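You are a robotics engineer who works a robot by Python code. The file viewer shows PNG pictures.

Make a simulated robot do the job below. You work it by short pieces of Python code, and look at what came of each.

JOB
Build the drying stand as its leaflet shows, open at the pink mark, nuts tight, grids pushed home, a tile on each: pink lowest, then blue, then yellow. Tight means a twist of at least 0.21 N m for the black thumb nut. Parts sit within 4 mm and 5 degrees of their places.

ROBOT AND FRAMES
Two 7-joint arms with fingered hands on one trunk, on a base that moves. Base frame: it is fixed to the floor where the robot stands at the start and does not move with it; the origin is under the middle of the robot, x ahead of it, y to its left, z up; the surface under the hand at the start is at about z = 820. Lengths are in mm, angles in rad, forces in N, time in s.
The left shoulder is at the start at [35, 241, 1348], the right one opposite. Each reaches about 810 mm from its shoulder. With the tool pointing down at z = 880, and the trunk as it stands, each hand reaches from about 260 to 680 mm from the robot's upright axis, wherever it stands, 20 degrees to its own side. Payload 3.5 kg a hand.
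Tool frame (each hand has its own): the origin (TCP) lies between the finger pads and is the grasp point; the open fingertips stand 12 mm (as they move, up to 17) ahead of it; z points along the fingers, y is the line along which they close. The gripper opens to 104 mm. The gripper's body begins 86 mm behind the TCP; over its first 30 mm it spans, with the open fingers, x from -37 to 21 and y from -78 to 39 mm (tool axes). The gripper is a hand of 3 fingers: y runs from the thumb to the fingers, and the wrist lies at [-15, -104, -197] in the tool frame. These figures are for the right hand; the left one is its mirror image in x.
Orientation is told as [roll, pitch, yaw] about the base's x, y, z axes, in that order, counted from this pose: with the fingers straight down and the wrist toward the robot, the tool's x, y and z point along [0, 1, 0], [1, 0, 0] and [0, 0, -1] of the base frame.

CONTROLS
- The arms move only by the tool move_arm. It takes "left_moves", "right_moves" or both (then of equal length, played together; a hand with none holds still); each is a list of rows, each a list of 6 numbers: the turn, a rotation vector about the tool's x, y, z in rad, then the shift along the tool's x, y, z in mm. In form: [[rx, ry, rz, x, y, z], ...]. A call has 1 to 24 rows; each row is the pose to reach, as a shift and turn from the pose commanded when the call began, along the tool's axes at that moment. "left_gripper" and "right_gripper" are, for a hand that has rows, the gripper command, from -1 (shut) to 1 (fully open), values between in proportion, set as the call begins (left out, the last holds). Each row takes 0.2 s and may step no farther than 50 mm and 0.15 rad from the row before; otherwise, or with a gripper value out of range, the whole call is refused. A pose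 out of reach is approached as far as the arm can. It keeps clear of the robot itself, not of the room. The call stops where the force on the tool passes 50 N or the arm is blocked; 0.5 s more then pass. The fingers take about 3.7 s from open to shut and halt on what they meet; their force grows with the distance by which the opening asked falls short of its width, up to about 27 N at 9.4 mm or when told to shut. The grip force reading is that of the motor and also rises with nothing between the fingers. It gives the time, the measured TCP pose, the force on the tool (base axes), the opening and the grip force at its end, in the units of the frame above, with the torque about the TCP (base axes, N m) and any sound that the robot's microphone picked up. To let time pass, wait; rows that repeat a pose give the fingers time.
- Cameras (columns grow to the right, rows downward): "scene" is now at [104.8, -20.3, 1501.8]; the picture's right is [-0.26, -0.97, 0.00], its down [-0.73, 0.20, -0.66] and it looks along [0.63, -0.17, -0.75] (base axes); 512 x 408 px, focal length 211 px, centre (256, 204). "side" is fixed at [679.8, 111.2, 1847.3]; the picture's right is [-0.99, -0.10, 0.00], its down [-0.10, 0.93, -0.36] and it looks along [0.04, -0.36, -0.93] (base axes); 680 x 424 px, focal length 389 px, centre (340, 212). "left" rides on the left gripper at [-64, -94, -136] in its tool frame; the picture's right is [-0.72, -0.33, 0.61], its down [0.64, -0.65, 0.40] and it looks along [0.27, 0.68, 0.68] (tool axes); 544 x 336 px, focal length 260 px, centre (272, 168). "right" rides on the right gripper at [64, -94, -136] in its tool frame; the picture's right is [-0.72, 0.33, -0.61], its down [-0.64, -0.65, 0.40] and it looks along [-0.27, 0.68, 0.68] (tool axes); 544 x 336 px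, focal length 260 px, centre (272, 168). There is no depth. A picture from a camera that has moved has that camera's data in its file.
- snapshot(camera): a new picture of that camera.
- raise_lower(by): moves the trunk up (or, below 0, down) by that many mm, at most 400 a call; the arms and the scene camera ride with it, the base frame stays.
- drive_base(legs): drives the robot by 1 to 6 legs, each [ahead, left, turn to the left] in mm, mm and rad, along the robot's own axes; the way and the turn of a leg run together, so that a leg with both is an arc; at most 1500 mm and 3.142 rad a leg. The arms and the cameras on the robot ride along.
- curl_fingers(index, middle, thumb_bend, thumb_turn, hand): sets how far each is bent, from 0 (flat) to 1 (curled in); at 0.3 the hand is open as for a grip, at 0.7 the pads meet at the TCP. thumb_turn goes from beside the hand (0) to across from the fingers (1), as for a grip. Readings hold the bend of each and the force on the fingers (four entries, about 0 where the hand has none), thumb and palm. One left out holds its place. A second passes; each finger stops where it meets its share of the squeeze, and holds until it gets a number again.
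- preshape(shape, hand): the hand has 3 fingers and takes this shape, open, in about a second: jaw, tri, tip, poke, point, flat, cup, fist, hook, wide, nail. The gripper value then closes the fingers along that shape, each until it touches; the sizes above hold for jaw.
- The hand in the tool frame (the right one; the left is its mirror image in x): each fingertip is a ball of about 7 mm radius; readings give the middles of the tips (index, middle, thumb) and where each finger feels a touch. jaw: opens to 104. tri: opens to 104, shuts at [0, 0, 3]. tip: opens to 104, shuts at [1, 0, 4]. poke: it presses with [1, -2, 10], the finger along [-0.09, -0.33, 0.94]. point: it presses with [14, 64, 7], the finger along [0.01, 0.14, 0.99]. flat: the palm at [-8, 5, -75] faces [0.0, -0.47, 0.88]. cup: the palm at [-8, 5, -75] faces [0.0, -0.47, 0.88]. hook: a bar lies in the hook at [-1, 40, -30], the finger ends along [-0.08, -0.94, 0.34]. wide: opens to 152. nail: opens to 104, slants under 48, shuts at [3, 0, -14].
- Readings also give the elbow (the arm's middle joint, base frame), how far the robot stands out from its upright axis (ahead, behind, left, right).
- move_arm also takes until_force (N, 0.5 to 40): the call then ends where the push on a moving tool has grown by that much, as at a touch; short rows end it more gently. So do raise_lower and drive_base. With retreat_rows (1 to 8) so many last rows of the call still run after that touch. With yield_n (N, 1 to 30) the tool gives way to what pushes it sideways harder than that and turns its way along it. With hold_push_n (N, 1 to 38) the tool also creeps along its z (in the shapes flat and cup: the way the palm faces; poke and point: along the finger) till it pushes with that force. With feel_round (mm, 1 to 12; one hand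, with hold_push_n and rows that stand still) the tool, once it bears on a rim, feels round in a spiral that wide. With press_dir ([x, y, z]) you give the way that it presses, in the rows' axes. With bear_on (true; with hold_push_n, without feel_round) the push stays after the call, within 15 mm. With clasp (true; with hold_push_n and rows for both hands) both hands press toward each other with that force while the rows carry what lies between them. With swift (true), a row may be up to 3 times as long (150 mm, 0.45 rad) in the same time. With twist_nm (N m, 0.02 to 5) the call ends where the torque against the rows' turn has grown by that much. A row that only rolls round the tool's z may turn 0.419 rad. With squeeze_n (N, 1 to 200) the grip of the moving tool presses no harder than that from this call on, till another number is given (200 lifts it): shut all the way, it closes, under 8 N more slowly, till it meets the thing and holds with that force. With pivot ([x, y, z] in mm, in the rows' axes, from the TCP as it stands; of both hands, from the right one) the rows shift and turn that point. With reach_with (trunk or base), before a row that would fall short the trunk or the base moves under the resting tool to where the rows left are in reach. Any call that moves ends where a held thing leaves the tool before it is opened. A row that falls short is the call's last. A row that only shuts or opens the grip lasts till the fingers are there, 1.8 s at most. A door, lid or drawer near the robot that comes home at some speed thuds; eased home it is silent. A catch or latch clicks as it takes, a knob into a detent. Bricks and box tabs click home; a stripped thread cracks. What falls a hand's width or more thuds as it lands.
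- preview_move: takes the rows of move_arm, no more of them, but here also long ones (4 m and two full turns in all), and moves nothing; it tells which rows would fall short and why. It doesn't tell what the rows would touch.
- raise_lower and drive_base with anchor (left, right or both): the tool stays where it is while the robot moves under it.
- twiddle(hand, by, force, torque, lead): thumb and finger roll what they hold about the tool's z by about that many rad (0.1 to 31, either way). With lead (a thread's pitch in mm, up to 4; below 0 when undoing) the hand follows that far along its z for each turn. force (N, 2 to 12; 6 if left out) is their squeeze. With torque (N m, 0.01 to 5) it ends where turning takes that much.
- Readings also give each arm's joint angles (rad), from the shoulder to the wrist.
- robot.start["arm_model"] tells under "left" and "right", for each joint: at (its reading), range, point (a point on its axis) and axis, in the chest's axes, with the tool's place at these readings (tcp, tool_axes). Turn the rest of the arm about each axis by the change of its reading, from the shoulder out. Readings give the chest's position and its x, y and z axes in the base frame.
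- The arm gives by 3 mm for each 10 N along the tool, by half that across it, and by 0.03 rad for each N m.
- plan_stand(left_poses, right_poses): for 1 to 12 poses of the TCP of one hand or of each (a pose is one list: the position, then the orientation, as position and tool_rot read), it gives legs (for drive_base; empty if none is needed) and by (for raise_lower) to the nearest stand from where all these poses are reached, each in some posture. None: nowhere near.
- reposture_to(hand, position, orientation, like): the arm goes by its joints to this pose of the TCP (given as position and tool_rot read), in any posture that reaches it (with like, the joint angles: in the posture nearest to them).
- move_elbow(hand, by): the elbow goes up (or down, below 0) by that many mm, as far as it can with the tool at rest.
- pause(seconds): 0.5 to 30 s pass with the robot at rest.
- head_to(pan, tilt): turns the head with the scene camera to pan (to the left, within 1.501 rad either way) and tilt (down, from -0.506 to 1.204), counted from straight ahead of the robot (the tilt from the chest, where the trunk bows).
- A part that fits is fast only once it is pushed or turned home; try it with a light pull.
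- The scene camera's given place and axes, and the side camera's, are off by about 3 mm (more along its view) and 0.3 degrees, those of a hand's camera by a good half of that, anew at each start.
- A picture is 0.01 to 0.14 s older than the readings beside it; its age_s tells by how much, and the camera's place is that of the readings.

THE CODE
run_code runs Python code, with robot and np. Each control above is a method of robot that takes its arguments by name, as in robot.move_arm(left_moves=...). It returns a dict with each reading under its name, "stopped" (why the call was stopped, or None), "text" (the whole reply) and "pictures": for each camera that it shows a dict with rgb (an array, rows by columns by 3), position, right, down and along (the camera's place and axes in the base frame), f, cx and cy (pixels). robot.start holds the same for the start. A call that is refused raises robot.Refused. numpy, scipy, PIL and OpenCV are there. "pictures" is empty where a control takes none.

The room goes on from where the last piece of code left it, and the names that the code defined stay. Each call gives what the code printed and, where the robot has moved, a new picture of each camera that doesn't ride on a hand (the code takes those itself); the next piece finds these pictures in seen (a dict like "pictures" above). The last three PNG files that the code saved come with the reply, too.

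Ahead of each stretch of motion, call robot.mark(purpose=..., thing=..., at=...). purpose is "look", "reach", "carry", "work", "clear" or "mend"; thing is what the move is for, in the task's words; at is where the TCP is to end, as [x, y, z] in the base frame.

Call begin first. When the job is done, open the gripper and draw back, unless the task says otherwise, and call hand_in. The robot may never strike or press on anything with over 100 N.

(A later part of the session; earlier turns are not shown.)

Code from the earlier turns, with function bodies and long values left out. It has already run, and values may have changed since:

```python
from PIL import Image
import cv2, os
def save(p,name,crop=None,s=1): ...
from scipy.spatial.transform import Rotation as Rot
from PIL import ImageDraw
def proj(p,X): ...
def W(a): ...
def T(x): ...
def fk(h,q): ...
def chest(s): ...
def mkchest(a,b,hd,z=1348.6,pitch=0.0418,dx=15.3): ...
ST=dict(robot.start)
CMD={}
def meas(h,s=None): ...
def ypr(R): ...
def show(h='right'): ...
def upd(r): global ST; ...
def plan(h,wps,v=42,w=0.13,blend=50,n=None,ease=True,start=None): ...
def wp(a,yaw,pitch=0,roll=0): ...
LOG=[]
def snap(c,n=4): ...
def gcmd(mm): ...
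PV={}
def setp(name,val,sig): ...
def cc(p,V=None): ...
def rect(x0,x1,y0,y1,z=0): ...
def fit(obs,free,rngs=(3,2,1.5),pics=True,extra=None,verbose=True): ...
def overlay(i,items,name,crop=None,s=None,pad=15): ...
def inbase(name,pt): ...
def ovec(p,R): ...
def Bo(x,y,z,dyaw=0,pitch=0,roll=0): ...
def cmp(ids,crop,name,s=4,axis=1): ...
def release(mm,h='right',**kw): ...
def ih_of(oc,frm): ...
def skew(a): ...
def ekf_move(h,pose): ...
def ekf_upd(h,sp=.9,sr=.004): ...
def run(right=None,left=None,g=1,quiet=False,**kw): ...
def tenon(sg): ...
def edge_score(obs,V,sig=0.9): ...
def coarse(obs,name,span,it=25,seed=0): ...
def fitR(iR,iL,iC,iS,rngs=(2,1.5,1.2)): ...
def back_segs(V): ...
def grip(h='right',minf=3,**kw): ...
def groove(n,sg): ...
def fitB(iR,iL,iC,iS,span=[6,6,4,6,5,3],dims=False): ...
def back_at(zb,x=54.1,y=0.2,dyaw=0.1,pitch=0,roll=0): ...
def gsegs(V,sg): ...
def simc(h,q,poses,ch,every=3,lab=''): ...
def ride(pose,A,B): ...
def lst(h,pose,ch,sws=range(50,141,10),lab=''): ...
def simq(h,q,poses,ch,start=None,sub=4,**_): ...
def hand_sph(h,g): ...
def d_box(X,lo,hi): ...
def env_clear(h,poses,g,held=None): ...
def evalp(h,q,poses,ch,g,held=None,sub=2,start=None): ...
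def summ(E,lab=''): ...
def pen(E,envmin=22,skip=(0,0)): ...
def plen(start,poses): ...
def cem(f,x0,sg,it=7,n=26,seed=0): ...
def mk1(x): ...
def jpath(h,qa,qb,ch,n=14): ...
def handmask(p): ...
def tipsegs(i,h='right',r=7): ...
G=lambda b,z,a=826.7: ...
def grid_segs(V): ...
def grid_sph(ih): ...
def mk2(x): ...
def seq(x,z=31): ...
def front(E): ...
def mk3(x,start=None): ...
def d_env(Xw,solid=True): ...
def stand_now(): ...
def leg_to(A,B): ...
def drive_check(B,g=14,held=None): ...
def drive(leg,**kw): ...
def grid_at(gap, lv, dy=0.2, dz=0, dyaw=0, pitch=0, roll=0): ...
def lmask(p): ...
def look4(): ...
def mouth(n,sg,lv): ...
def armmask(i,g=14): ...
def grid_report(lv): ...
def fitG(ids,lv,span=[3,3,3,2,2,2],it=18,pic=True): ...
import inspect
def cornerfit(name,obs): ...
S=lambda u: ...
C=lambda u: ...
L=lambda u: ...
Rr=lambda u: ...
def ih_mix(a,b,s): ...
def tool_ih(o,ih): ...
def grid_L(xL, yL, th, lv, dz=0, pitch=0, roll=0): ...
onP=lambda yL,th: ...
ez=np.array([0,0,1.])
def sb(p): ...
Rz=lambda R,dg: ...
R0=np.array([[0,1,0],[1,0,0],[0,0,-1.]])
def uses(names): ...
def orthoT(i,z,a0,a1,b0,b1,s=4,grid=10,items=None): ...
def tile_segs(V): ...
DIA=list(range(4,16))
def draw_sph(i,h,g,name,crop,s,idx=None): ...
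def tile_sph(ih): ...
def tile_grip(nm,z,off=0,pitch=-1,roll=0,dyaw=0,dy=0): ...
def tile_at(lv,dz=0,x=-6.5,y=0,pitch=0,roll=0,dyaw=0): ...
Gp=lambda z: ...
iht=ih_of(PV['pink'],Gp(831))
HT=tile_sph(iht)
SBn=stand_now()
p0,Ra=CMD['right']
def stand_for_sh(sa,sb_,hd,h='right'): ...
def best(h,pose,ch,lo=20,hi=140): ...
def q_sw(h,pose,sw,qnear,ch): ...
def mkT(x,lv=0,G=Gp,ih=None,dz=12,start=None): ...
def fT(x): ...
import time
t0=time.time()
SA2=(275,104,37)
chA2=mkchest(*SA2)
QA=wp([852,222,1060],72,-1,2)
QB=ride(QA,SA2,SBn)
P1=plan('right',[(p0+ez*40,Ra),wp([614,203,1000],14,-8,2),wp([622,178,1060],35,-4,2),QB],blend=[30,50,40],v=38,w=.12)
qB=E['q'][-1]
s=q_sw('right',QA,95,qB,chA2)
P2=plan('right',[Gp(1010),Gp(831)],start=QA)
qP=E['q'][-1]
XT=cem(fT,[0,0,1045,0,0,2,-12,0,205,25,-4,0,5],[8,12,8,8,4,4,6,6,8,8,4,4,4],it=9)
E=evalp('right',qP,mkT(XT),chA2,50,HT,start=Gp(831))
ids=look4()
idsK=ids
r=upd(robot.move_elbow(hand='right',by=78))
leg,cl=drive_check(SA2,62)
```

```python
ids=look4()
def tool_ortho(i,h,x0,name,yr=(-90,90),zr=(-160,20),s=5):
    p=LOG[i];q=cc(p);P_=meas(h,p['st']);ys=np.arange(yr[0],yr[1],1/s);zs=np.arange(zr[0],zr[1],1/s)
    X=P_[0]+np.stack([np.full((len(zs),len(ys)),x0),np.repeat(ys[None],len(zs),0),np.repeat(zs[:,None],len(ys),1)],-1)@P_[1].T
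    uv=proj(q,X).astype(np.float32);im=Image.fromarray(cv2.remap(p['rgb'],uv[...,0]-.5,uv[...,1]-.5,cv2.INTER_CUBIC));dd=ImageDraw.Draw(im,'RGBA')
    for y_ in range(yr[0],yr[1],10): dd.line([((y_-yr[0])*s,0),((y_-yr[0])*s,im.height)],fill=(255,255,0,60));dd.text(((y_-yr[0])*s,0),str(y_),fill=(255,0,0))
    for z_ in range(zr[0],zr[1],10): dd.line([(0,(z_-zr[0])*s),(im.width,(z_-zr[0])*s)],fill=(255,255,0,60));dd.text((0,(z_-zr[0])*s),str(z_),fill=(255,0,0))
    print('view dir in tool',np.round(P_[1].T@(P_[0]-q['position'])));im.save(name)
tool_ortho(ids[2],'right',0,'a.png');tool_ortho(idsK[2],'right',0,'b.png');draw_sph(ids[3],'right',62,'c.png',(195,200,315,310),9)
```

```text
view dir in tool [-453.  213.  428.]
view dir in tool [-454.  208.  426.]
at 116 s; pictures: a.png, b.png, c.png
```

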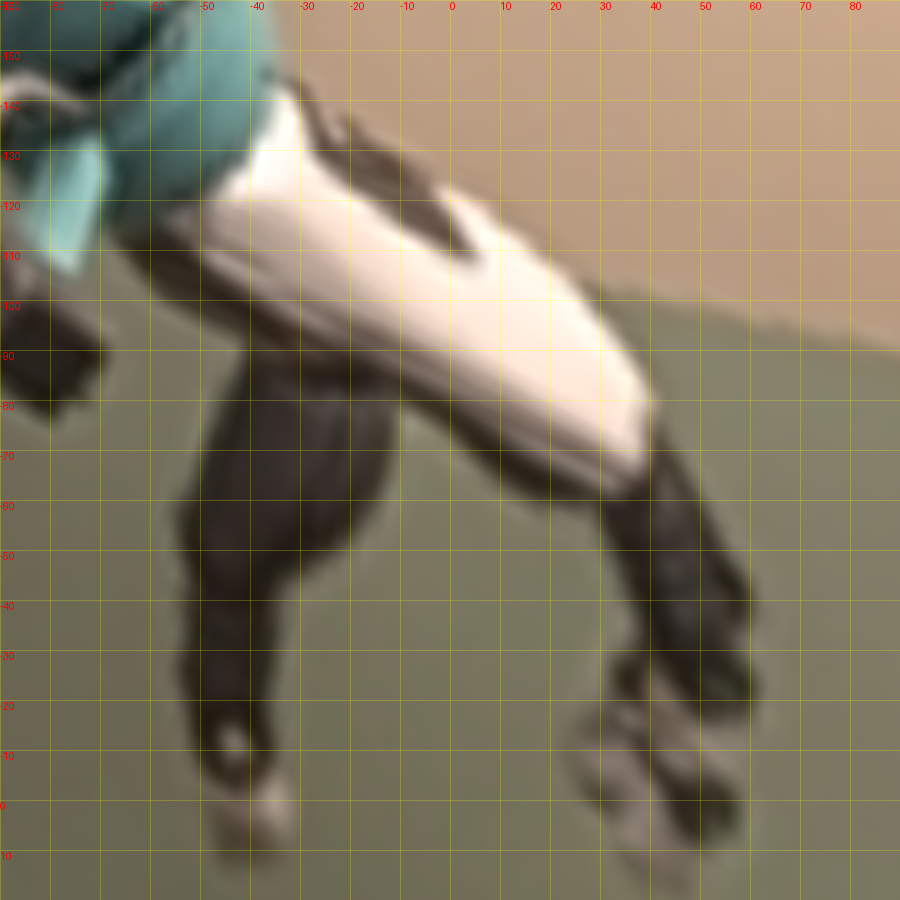

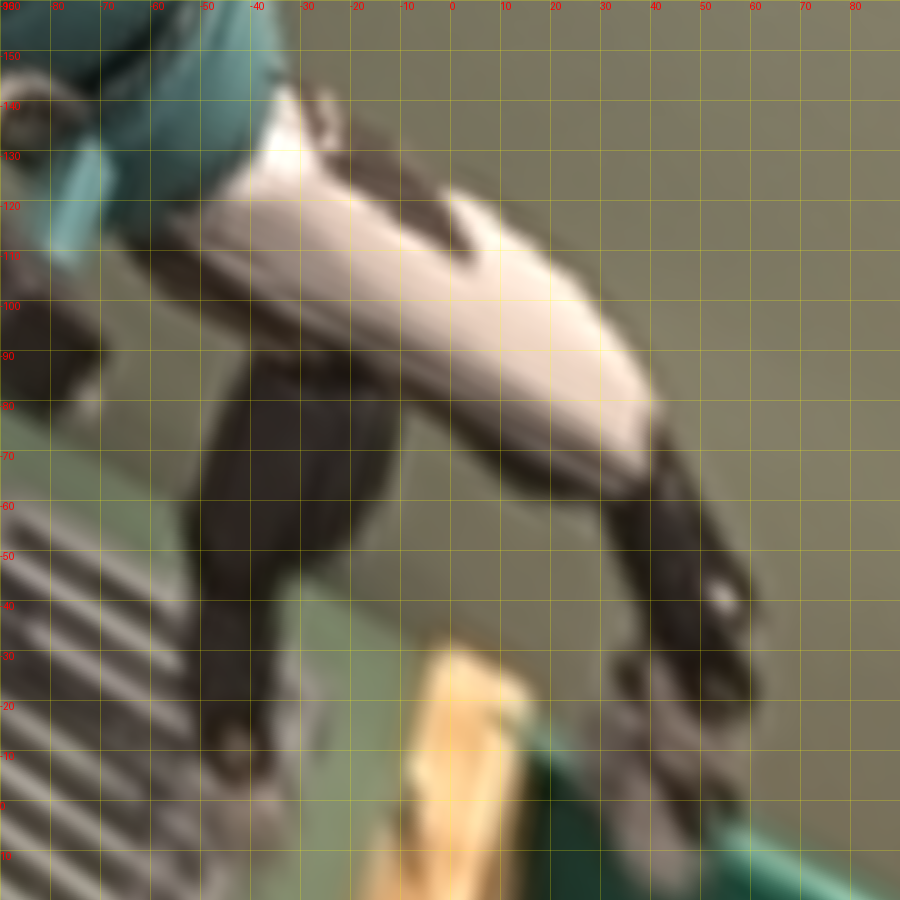

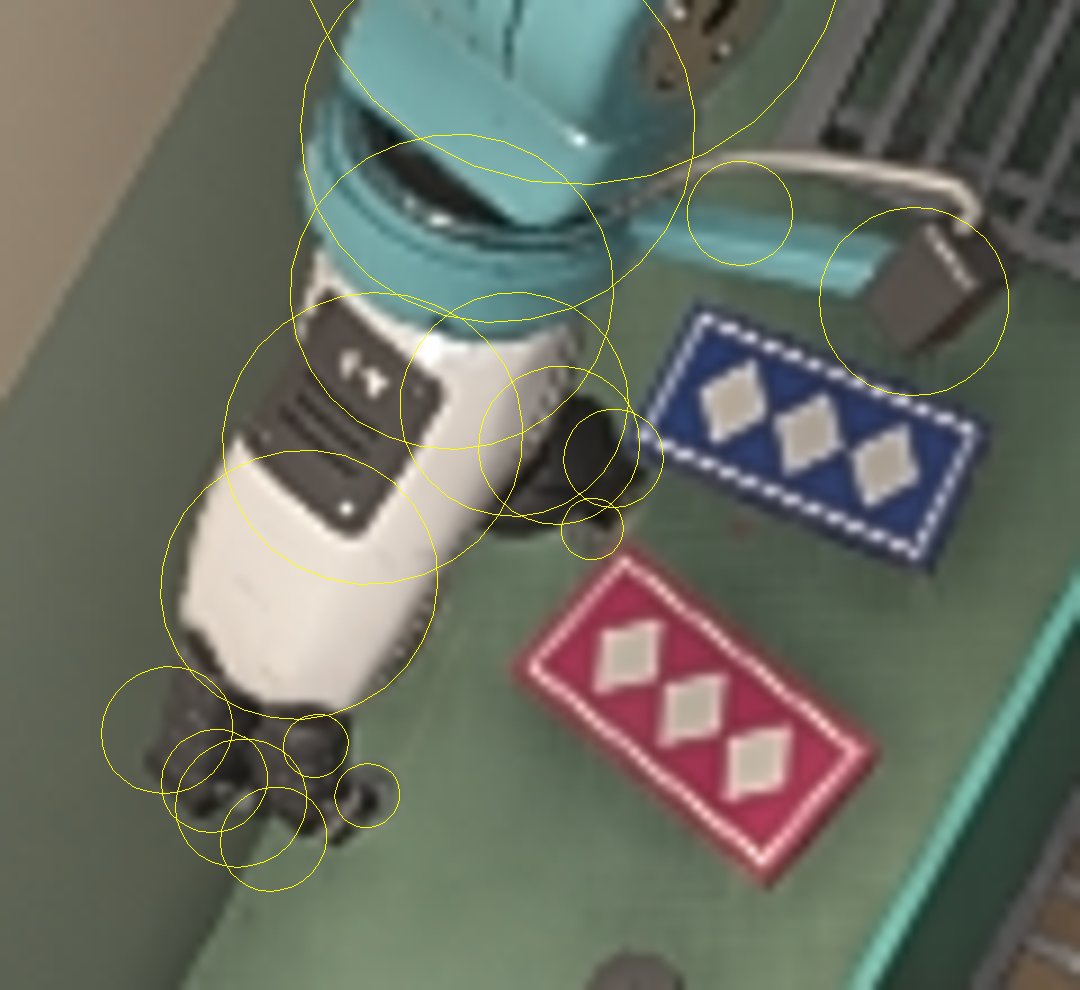

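```python
def hand_sph(h,g):
    gf,gt=(g,g) if np.isscalar(g) else g   # twice the pad distance of fingers, thumb
    km=np.interp(gf,[0,10,61,104],[47,50,65,74]);ki=np.interp(gf,[0,61,104],[42,54,63])
    A=np.array([(6,gf/2+7,4,7),(-11,gf/2+7,4,7),(0,-gt/2-7,3,7),(10,(ki+gf/2+14)/2-4,-15,8),(-14,(km+gf/2+14)/2-5,-10,8),(12,ki-9,-36,9),(-17,km-9,-29,9),(12,36,-60,11),(-17,40,-58,11),(-5,15,-85,27),(-8,-15,-105,29),(-10,-45,-125,31),(0,-gt/2-16,-15,10),(0,-32-gt/8,-50,17),(0,-35,-85,22),(-15,-71,-153,37),(-15,-104,-197,50),(66,-100,-143,18),(30,-90,-148,10)],float)
    if h=='left': A[:,0]*=-1
    return A
Gp=lambda z:tile_grip('pink',z,off=12,roll=1.5,dy=-8.5,pitch=-.6)
P2=plan('right',[Gp(1000),Gp(848)],v=38)
E=evalp('right',ST['right_joint angles'],P2+[Gp(831)],chest(ST),72);summ(E)
r=run(right=P2,right_gripper=gcmd(72))
ids=look4();print(r['right_fingertips'])
overlay(ids[0],[('pink',range(16)),('blue',range(16))],'a.png')
draw_sph(ids[3],'right',72,'b.png',(215,200,355,320),8,idx=[0,1,2,17])
```

```text
n=9 sw 94..96 dmax 535 leaf 81 env 13 margin 0.90 q6max -0.40 sing2 0.54 maxdq 0.15 [ 0.9   0.74 -1.48  1.01  1.91 -0.41 -0.82]
right t=117.7 tab [863.2 181.3 847.1] ypr [74.7 -0.4  1.6] F [-0.5  0.  -0.1] M [0.02 0.01 0.01] gap 72.4 grip 0.0 ff [0.0, 0.1, 0.0, 0.0, 0.1, 0.0]
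   q [0.934, 0.78, -1.501, 1.08, 1.836, -0.41, -0.707] swivel 97 d 527 clear 91 chest z 1348.0 stopped None
[[6.1, 42.5, 3.9], [-11.1, 42.4, 3.8], [0.2, -44.4, 3.5]]
at 118 s; pictures: scene, side, a.png, b.png
```

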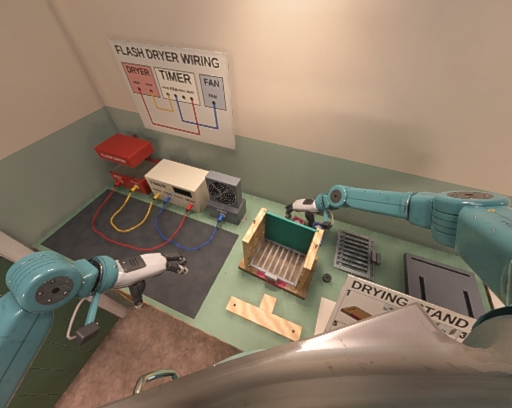

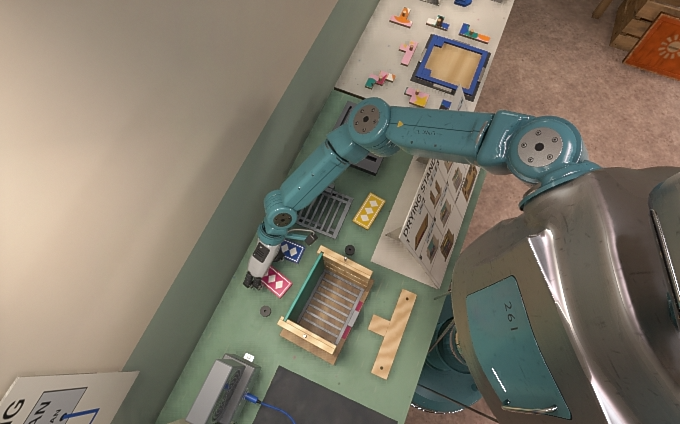

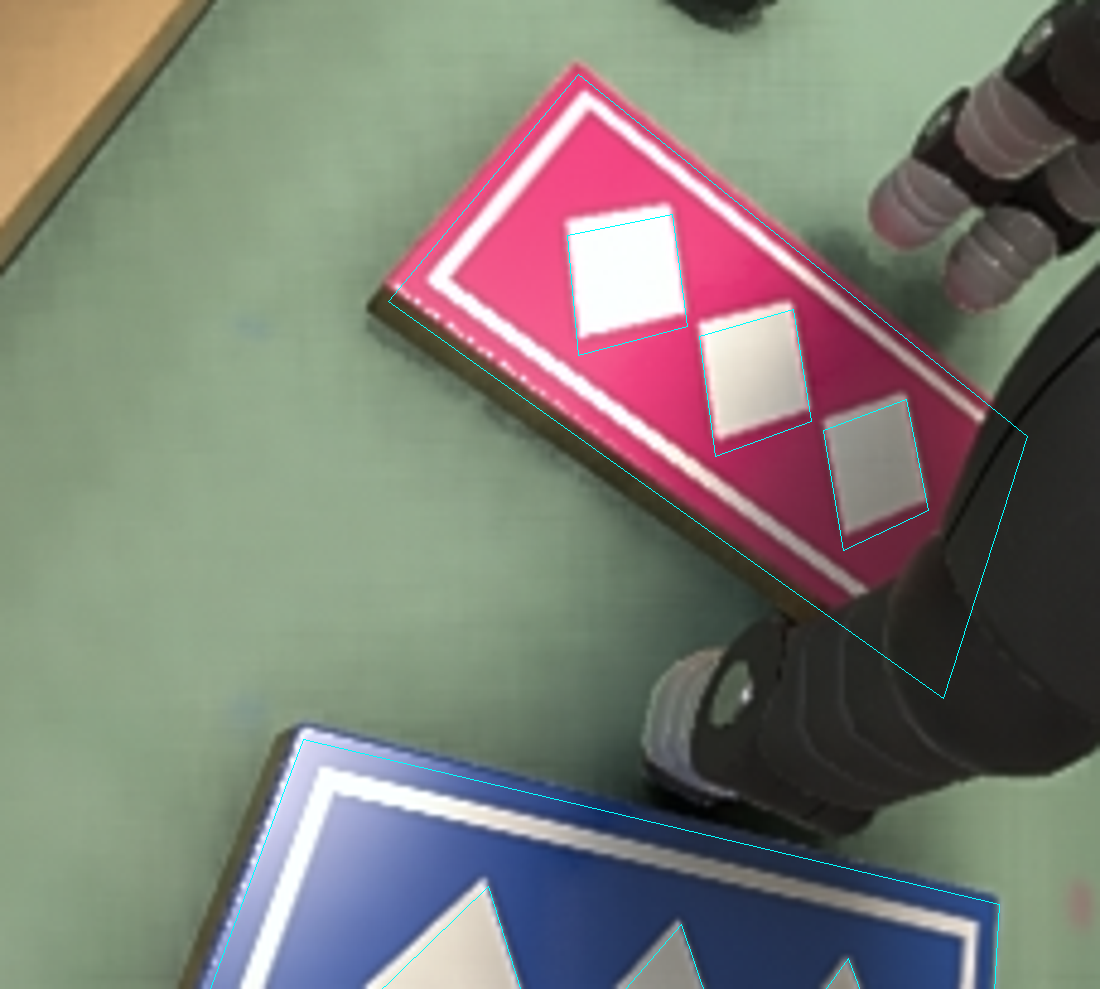

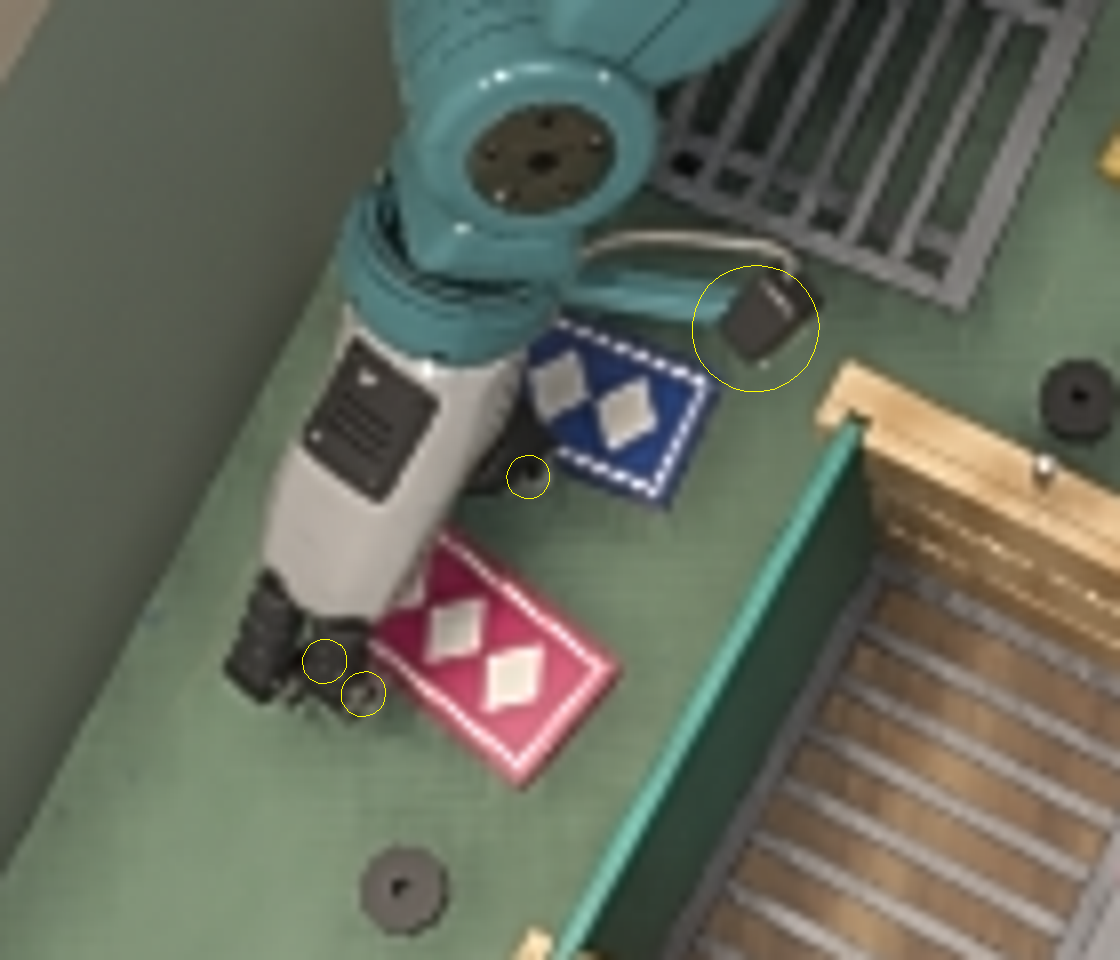

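```python
setp('tile_t',[8],[2])
def tile_segs(V):
    s=rect(-25,25,-50,50);pt_,a_,b_=V['dia']
    for k in (1,0,-1):
        Q=[[-b_,k*pt_,0],[0,k*pt_+a_,0],[b_,k*pt_,0],[0,k*pt_-a_,0]]
        s+=[[Q[j],Q[(j+1)%4]] for j in range(4)]
    return s+rect(-25,25,-50,50,-V['tile_t'][0])
fit([(125,'pink',DIA),(125,'blue',DIA),(ids[0],'pink',[1,2,16]+DIA),(ids[0],'blue',[2,17,5,6,9,10]),(84,'pink',DIA[:8]),(84,'blue',DIA[:4]),(12,'pink',DIA),(12,'blue',DIA)],['pink','blue','dia','tile_t'],rngs=(4,3,2,1))
overlay(ids[0],[('pink',range(18)),('blue',range(18)),tipsegs(ids[0])],'a.png')
for nm in ('pink','blue'):
    ih=ih_of(PV[nm],meas('right'))
    print([np.round(ih[1].T@(np.array(tp)-ih[0]),1).tolist() for tp in ST['right_fingertips']])
```

```text
pink [853.99, 192.91, 830.02, 74.72] +-[0.22, 0.23, 0.48, 0.19]
blue [859.46, 105.24, 830.07, 90.29] +-[0.21, 0.23, 0.45, 0.21]
dia [25.06, 11.29, 14.31] +-[0.07, 0.12, 0.13]
tile_t [9.5] +-[0.36]
pic12 [-0.0601, -0.0497, 0.0223, 0.0004, -0.0005, 0.0001] 
pic84 [0.4587, -0.2764, -0.0149, 0.0008, 0.0011, -0.0] 
pic134 [0.3512, 1.0347, 0.3257, -0.0012, 0.001, -0.0003] 
rms [(125, 'pink', 0.1), (125, 'blue', 0.08), (134, 'pink', 0.11), (134, 'blue', 0.19), (84, 'pink', 0.17), (84, 'blue', 0.2), (12, 'pink', 0.12), (12, 'blue', 0.09)]
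[[33.8, -5.8, 13.6], [33.7, -23.0, 13.3], [-53.1, -11.6, 13.2]]
[[118.7, -9.6, 13.6], [114.0, -26.2, 13.2], [33.4, 8.1, 13.2]]
at 118 s; pictures: a.png
```

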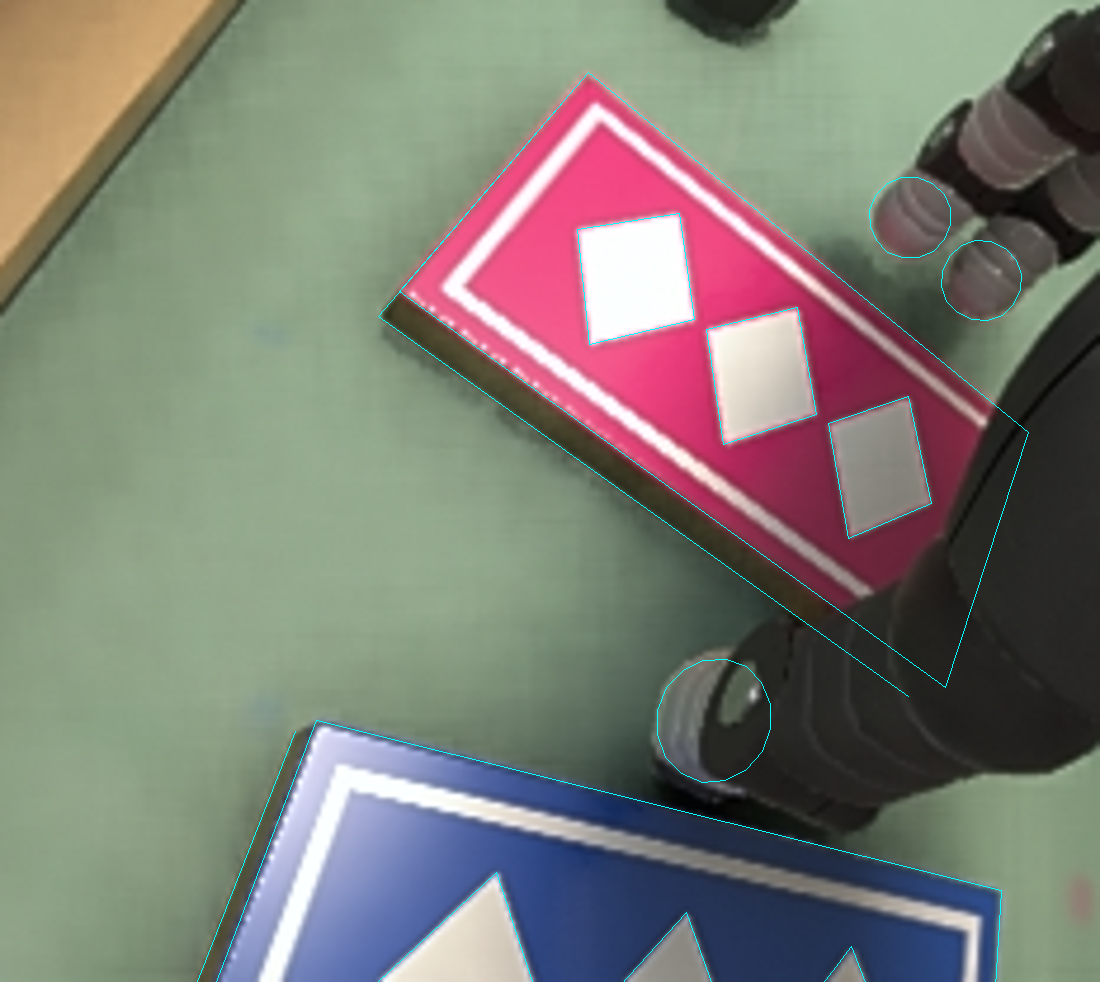

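```python
Gp=lambda z:tile_grip('pink',z,off=12,roll=1.5,dy=-7.2,pitch=-.4)
print(T(CMD['right'][0]))
r=run(right=[Gp(845),Gp(841),Gp(837),Gp(833.5),Gp(831.7)],right_gripper=gcmd(68.5),squeeze_n=12,until_force=3)
print(r['right_fingertips'],r['right_bend'])
assert not r['stopped'] and max(r['right_finger forces'])<1.5
r=upd(robot.curl_fingers(hand='right',thumb_bend=0.7));show();print(r['right_fingertips'],r['right_bend'],r.get('right_touch'))
ids=look4();overlay(ids[0],[('pink',range(18)),('blue',range(18)),tipsegs(ids[0])],'a.png')
```

```text
[863.414 181.268 847.6  ]
right t=119.0 tab [863.2 182.7 832.6] ypr [74.7 -0.5  1.6] F [-0.2 -0.8 -0.3] M [ 0.04 -0.01  0.  ] gap 68.8 grip 0.1 ff [0.1, 0.0, 0.0, 0.0, 0.1, 0.0]
   q [0.894, 0.74, -1.457, 1.012, 1.874, -0.417, -0.789] swivel 95 d 535 clear 80 chest z 1348.0 stopped None
[[5.7, 40.9, 4.3], [-11.2, 40.5, 3.6], [0.3, -41.6, 3.5]] [0.44, 0.44, 0.43, 0.99]
right t=120.3 tab [863.9 182.1 832.7] ypr [74.6 -0.5  1.6] F [-0.3 -0.7  0.3] M [ 0.03 -0.01 -0.01] gap 46.0 grip 6.2 ff [3.2, 3.5, 0.0, 0.0, 7.0, 0.1]
   q [0.894, 0.742, -1.457, 1.012, 1.873, -0.415, -0.787] swivel 95 d 535 clear 80 chest z 1348.0 stopped None
[[5.6, 45.3, 3.6], [-12.3, 44.9, 3.5], [1.1, -15.5, 3.4]] [0.41, 0.41, 0.65, 1.0] [[5.4, 39.9, 2.9], [-12.4, 39.8, 4.1], [0.5, -10.3, 2.9]]
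at 120 s; pictures: scene, side, a.png
```

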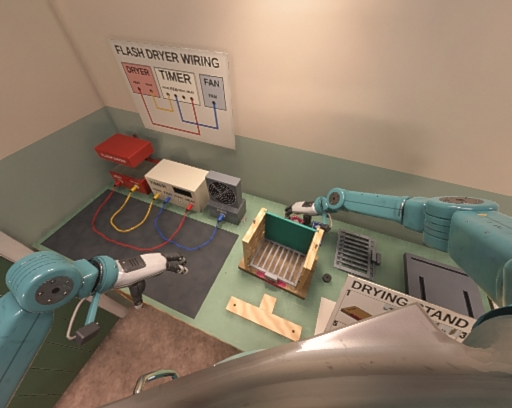

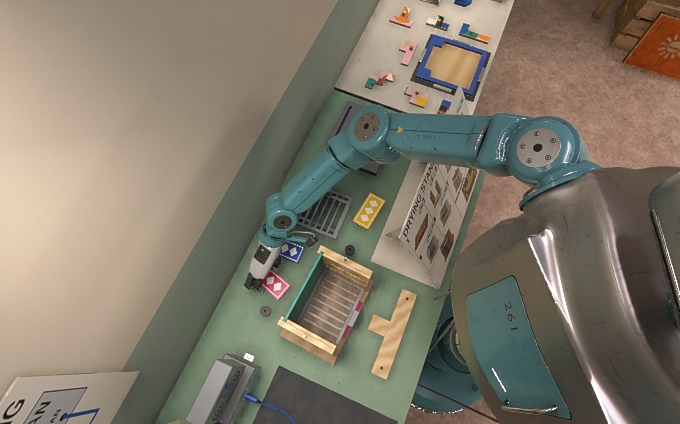

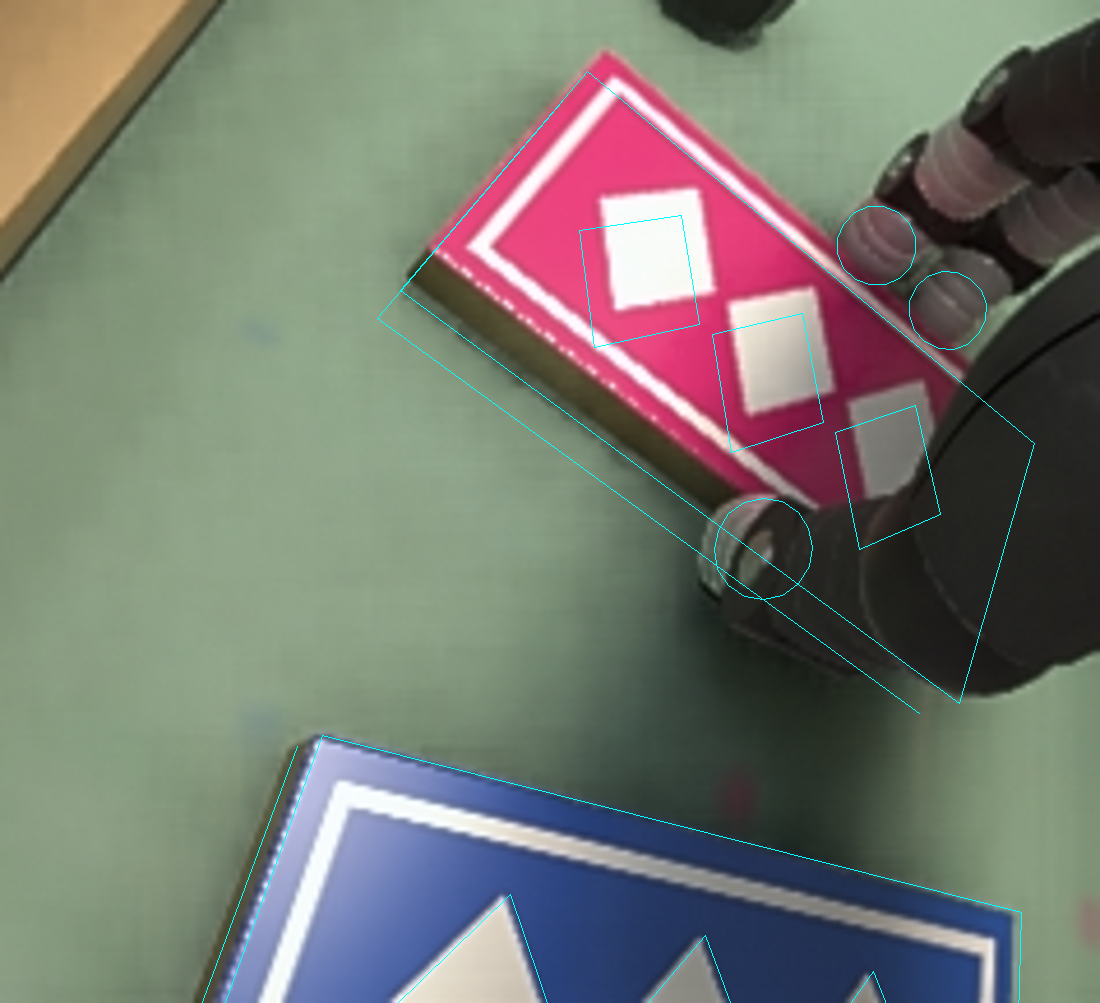

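```python
def fitT(i,o0,span=[4,4,2,3,2,2],pic='a.png',more=[]):
    setp('th',o0,[5,5,2,3,3,3]);ob=[(i,'th',[1,2,16]+DIA)]+more
    coarse(ob,'th',span,it=12);fit(ob,['th'],rngs=(2,1.2,1),pics=False,verbose=False)
    p=LOG[i];ih=ih_of(PV['th'],p['tool'] if False else meas('right',p['st']))
    print('tile',np.round(PV['th'],1),'stand',np.round(inbase('th',[0,0,0]),1),'in hand',np.round(ih[0],1),np.round(np.degrees(Rot.from_matrix(R0.T@ih[1]).as_euler('xyz')),1))
    if pic: overlay(i,[('th',range(18)),tipsegs(i)],pic)
    return ih
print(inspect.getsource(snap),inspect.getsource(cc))
o=PV['pink'];iht=fitT(ids[0],[o[0]+1.9,o[1]+7,830,o[3],0,0],pic=None)
p0,Ra=CMD['right']
robot.mark(purpose='carry',thing='pink tile',at=tool_ih(tile_at(0,1.5),iht)[0].tolist())
r=run(right=[(p0+ez*z_,Ra) for z_ in (4,12,21,28)]);print(r['right_fingertips'],r.get('right_touch'))
ids=look4();iht2=fitT(ids[0],PV['th']+[0,0,27,0,0,0])
```

```text
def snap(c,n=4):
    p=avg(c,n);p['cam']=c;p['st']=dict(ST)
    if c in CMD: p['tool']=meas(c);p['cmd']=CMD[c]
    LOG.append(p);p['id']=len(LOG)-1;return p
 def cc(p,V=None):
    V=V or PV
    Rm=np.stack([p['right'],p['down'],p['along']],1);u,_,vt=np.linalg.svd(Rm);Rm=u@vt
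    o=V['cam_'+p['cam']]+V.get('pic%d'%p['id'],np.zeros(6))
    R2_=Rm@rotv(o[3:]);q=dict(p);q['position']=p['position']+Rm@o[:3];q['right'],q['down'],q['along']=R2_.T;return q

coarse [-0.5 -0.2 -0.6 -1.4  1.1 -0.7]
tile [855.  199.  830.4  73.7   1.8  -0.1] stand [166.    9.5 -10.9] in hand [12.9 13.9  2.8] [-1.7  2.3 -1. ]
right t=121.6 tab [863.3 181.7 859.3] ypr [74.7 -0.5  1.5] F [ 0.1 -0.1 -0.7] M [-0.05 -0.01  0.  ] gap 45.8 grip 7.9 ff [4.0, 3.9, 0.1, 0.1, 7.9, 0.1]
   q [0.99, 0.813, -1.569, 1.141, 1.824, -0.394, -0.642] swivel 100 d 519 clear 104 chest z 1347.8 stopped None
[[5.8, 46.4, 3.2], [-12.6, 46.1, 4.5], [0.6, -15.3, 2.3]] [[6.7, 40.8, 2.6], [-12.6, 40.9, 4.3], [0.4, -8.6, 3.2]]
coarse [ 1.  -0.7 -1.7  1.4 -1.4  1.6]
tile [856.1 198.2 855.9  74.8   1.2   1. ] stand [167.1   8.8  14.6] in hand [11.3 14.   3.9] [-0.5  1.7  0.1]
at 122 s; pictures: scene, side, a.png
```

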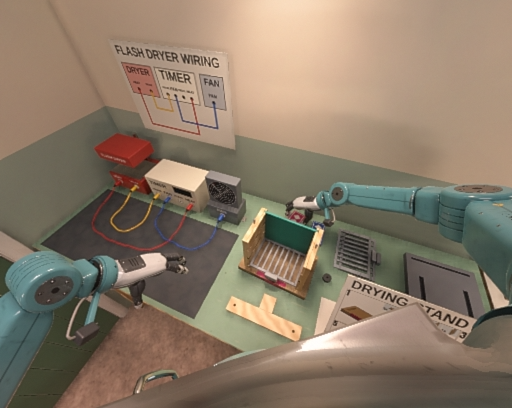

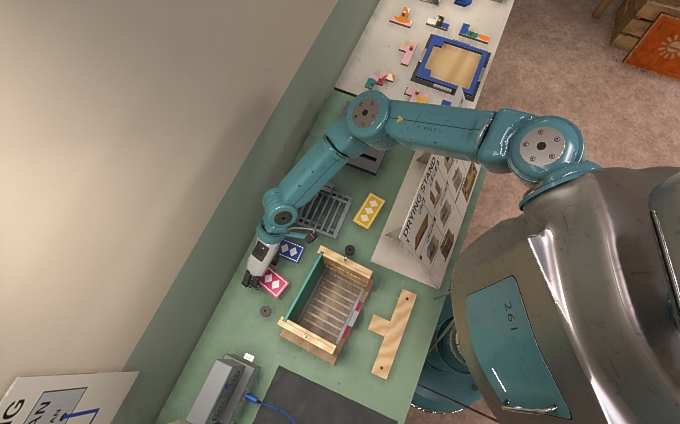

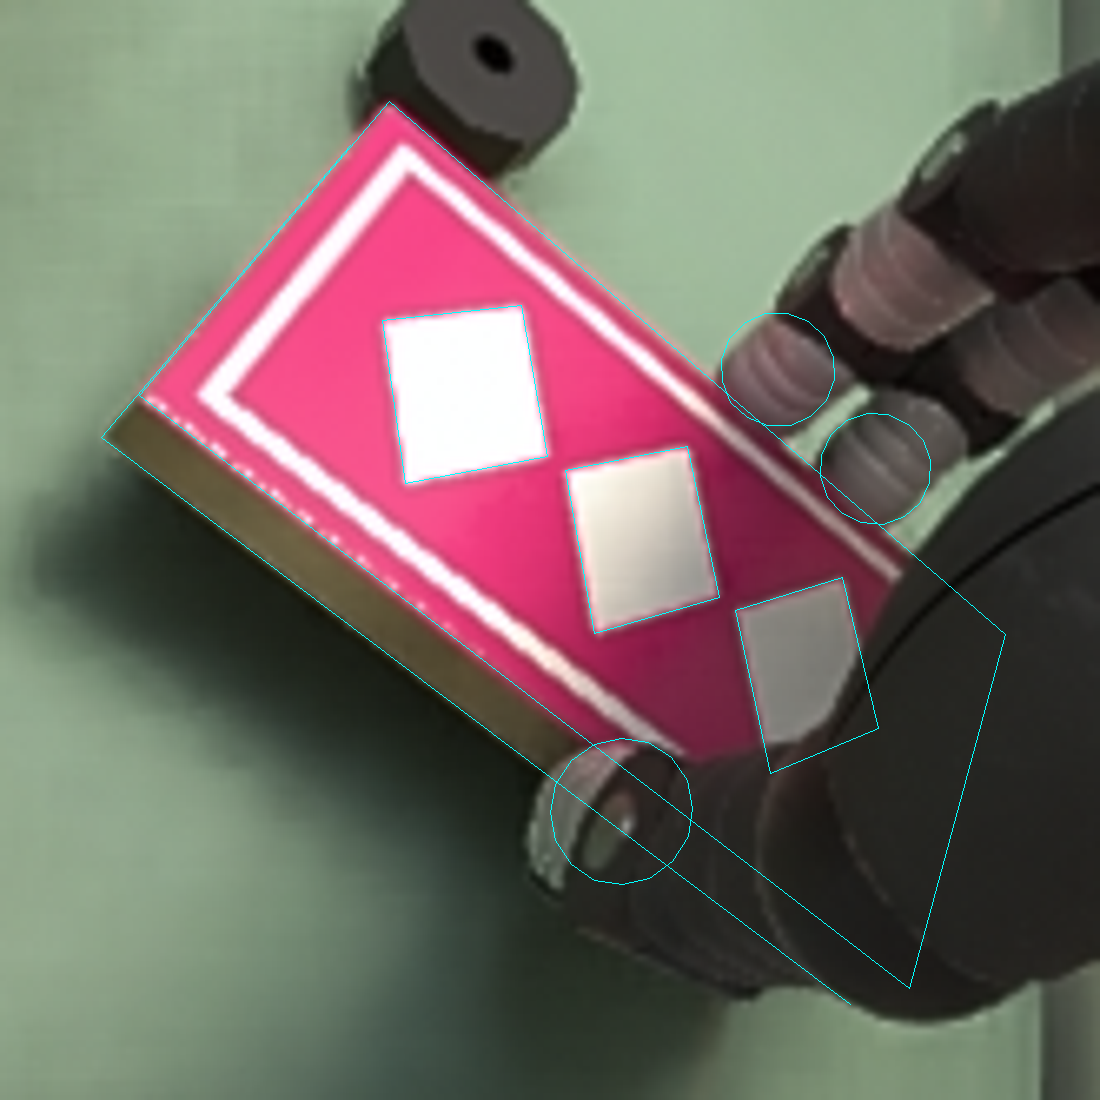

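```python
def camR(p):
    Rm=np.stack([p['right'],p['down'],p['along']],1);u,_,vt=np.linalg.svd(Rm);return u@vt
CIT={}
for h in ('right','left'):
    A=[(p['tool'][1].T@(p['position']-p['tool'][0]),p['tool'][1].T@camR(p)) for p in LOG if p['cam']==h and 'tool' in p and p['id'] not in (118,119)]
    CIT[h]=(np.median([a[0] for a in A],0),Rot.from_matrix([a[1] for a in A]).mean().as_matrix());print(h,CIT[h][0],len(A))
def tool_of_pic(i):
    p=LOG[i];R=camR(p)@CIT[p['cam']][1].T;return p['position']-R@CIT[p['cam']][0],R
def fitT(i,o0,span=[4,4,2,3,2,2],pic='a.png',more=[]):
    setp('th',o0,[5,5,2,3,3,3]);ob=[(i,'th',[1,2,16]+DIA)]+more
    if span: coarse(ob,'th',span,it=12)
    fit(ob,['th'],rngs=(2,1.2,1),pics=False,verbose=False)
    ih=ih_of(PV['th'],tool_of_pic(i))
    print('tile',np.round(PV['th'],1),'stand',np.round(inbase('th',[0,0,0]),1),'in hand',np.round(ih[0],1),np.round(np.degrees(Rot.from_matrix(R0.T@ih[1]).as_euler('xyz')),1))
    if pic: overlay(i,[('th',range(18)),tipsegs(i)],pic)
    return ih
def o_from(ih,frm): return ovec(frm[0]+frm[1]@ih[0],frm[1]@ih[1])
a_=fitT(ids[0]-4,o_from(iht,tool_of_pic(ids[0]-4)),pic=None);iht=fitT(ids[0],o_from(a_,tool_of_pic(ids[0])),span=None,pic=None)
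im=np.stack([LOG[ids[0]-4]['rgb'][...,1],LOG[ids[0]]['rgb'][...,1],LOG[ids[0]]['rgb'][...,1]],-1);save(im,'a.png',crop=(200,40,370,220),s=6)
def tile_at(lv,dz=0,x=-6.5,y=0,pitch=0,roll=0,dyaw=0): return Bo(x,y,PV['gr'][lv]+2.3+10+dz,dyaw,pitch,roll)
HT=tile_sph(iht);GG=(78,17)
def mkT(x,lv=0,ih=None,dz=12,start=None):
    ih=ih or iht;start=start or CMD['right'];a=T(start[0]);y_=ypr(start[1])
    return plan('right',[(W([a[0],a[1],max(885,a[2]+5)]),start[1]),wp([a[0]+x[0],a[1]+x[1],x[2]],y_[0]+x[3],x[4],x[5]),tool_ih(Bo(x[6],x[7],x[8],x[9],x[10],x[11]),ih),tool_ih(tile_at(lv,70,x=-16,pitch=-3,dyaw=x[12]),ih),tool_ih(tile_at(lv,dz,x=-11,pitch=-1),ih)],start=start,blend=[10,60,60,30],v=32,w=.1)
def fT(x):
    Pp=mkT(x);E=evalp('right',ST['right_joint angles'],Pp,chest(ST),GG,HT)
    return pen(E,22,(3,8))+plen(CMD['right'],Pp)+.1*np.clip(abs(x[[4,5,10,11]])-6,0,None).sum()
XT=cem(fT,XT,[5,8,5,6,3,3,5,5,6,6,3,3,4],it=7)
E=evalp('right',ST['right_joint angles'],mkT(XT),chest(ST),GG,HT);summ(E);print(np.round(E['env']),np.round(E['cl']),np.round(E['mg'],2))
```

```text
right [  63.643  -94.329 -135.561] 44
left [ -63.787  -93.348 -135.81 ] 34
coarse [ 1.5  1.2 -1.7 -0.3 -0.4 -0.6]
tile [855.  199.  830.4  73.7   1.9  -0.1] stand [166.    9.4 -10.8] in hand [12.  14.4  3. ] [-1.7  2.4 -1. ]
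tile [856.1 198.3 855.8  74.8   1.1   1. ] stand [167.2   8.8  14.6] in hand [11.7 15.   2.7] [-0.5  1.6  0.2]
cem 20.7 [   1.   -2. 1043.  -13.    6.    1.  -19.   -2.  198.    0.    0.   -6.   -9.]
 n=23 sw 100..103 dmax 510 leaf 43 env 9 margin 0.12 q6max -0.40 sing2 0.51 maxdq 0.24 [ 1.26  0.4  -2.19  1.93  0.54 -1.64  2.64]
[14. 17. 27. 38. 38. 37. 37. 36. 36. 36. 39. 41. 46. 48. 44. 40. 35. 32. 29. 28. 27. 26. 26. 25. 24. 24. 24. 24. 26. 28. 30. 32. 32. 32. 28. 26. 23. 23. 20.
 20. 19. 18. 15. 12. 11. 10.] [117. 140. 159. 173. 184. 191. 194. 188. 171. 157. 146. 138. 134. 134. 131. 133. 139. 132. 110.  89.  69.  50.  44.] [0.96 0.87 0.83 0.82 0.83 0.82 0.71 0.61 0.52 0.45 0.38 0.33 0.29 0.26 0.21 0.12 0.12 0.12 0.12 0.15 0.22 0.33 0.36]
at 122 s; pictures: a.png
```

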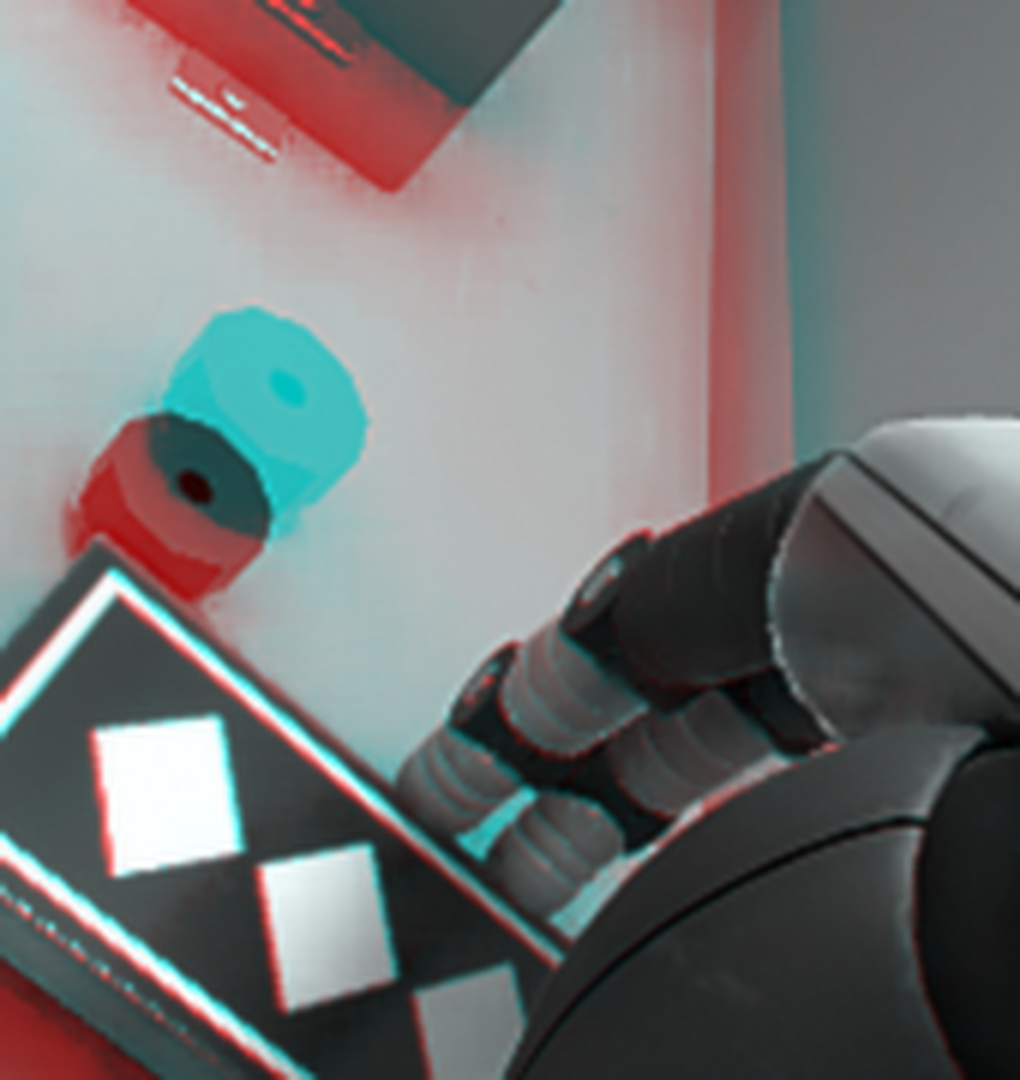

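```python
x=XT;a=T(CMD['right'][0]);y_=ypr(CMD['right'][1])
Pa=plan('right',[(CMD['right'][0]+ez*25,CMD['right'][1]),wp([a[0]+x[0],a[1]+x[1],1048],y_[0]+x[3],x[4],x[5]),tool_ih(Bo(-17,-2,203,4,0,-5),iht),tool_ih(Bo(-17,-1,160,0,-1,-4),iht)],blend=[10,60,30],v=32,w=.1)
Pb=plan('right',[tool_ih(tile_at(0,70,x=-16,pitch=-2),iht),tool_ih(tile_at(0,12,x=-11,pitch=-1),iht)],start=Pa[-1],v=32,blend=30)
E=evalp('right',ST['right_joint angles'],Pa+Pb,chest(ST),GG,HT);summ(E);print(np.round(E['env']))
r=run(right=Pa);print(r['right_fingertips'],r.get('right_touch'))
ids=look4();iht=fitT(ids[0],o_from(iht,tool_of_pic(ids[0])))
Pb=plan('right',[tool_ih(tile_at(0,70,x=-16,pitch=-2),iht),tool_ih(tile_at(0,12,x=-11,pitch=-1),iht)],v=32,blend=30)
E=evalp('right',ST['right_joint angles'],Pb+[tool_ih(tile_at(0,0),iht)],chest(ST),GG,HT);summ(E);print(np.round(E['env']))
```

```text
n=24 sw 100..101 dmax 510 leaf 40 env 9 margin 0.12 q6max -0.40 sing2 0.51 maxdq 0.24 [ 1.24  0.41 -2.16  1.93  0.53 -1.65  2.61]
[14. 17. 27. 38. 38. 37. 37. 36. 36. 36. 39. 40. 45. 51. 47. 44. 39. 36. 34. 33. 32. 31. 31. 29. 29. 29. 29. 31. 32. 35. 36. 35. 34. 35. 29. 25. 24. 24. 21.
 20. 16. 15. 15. 14. 12. 11. 10. 10.]
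right t=125.8 tab [ 654.6  192.6 1003.2] ypr [-4.  -2.9 -3.8] F [ 0.7  0.1 -0.2] M [-0.03  0.   -0.02] gap 45.8 grip 7.4 ff [4.0, 3.9, 0.1, 0.0, 7.9, 0.0]
   q [1.368, 0.48, -1.915, 2.197, 0.756, -1.946, 2.475] swivel 94 d 316 clear 110 chest z 1347.7 stopped None
[[5.8, 46.4, 3.2], [-12.6, 46.1, 4.5], [0.2, -13.5, 2.7]] [[6.2, 41.1, 3.4], [-12.4, 40.1, 3.9], [-0.4, -8.9, 3.8]]
coarse [-0.2  0.3  0.1  0.2 -0.4  0.4]
tile [ 671.   204.4 1002.    -3.7   -1.3   -3.9] stand [-17.9   1.2 160.8] in hand [11.9 14.5  2.1] [-0.2  1.6  0.3]
 n=6 sw 97..101 dmax 387 leaf 34 env 4 margin 0.13 q6max -1.61 sing2 1.11 maxdq 0.10 [ 1.21  0.42 -2.14  1.89  0.51 -1.61  2.58]
[21. 20. 16. 15. 14. 13. 12. 11. 10. 10.  7.  4.]
at 126 s; pictures: scene, side, a.png
```

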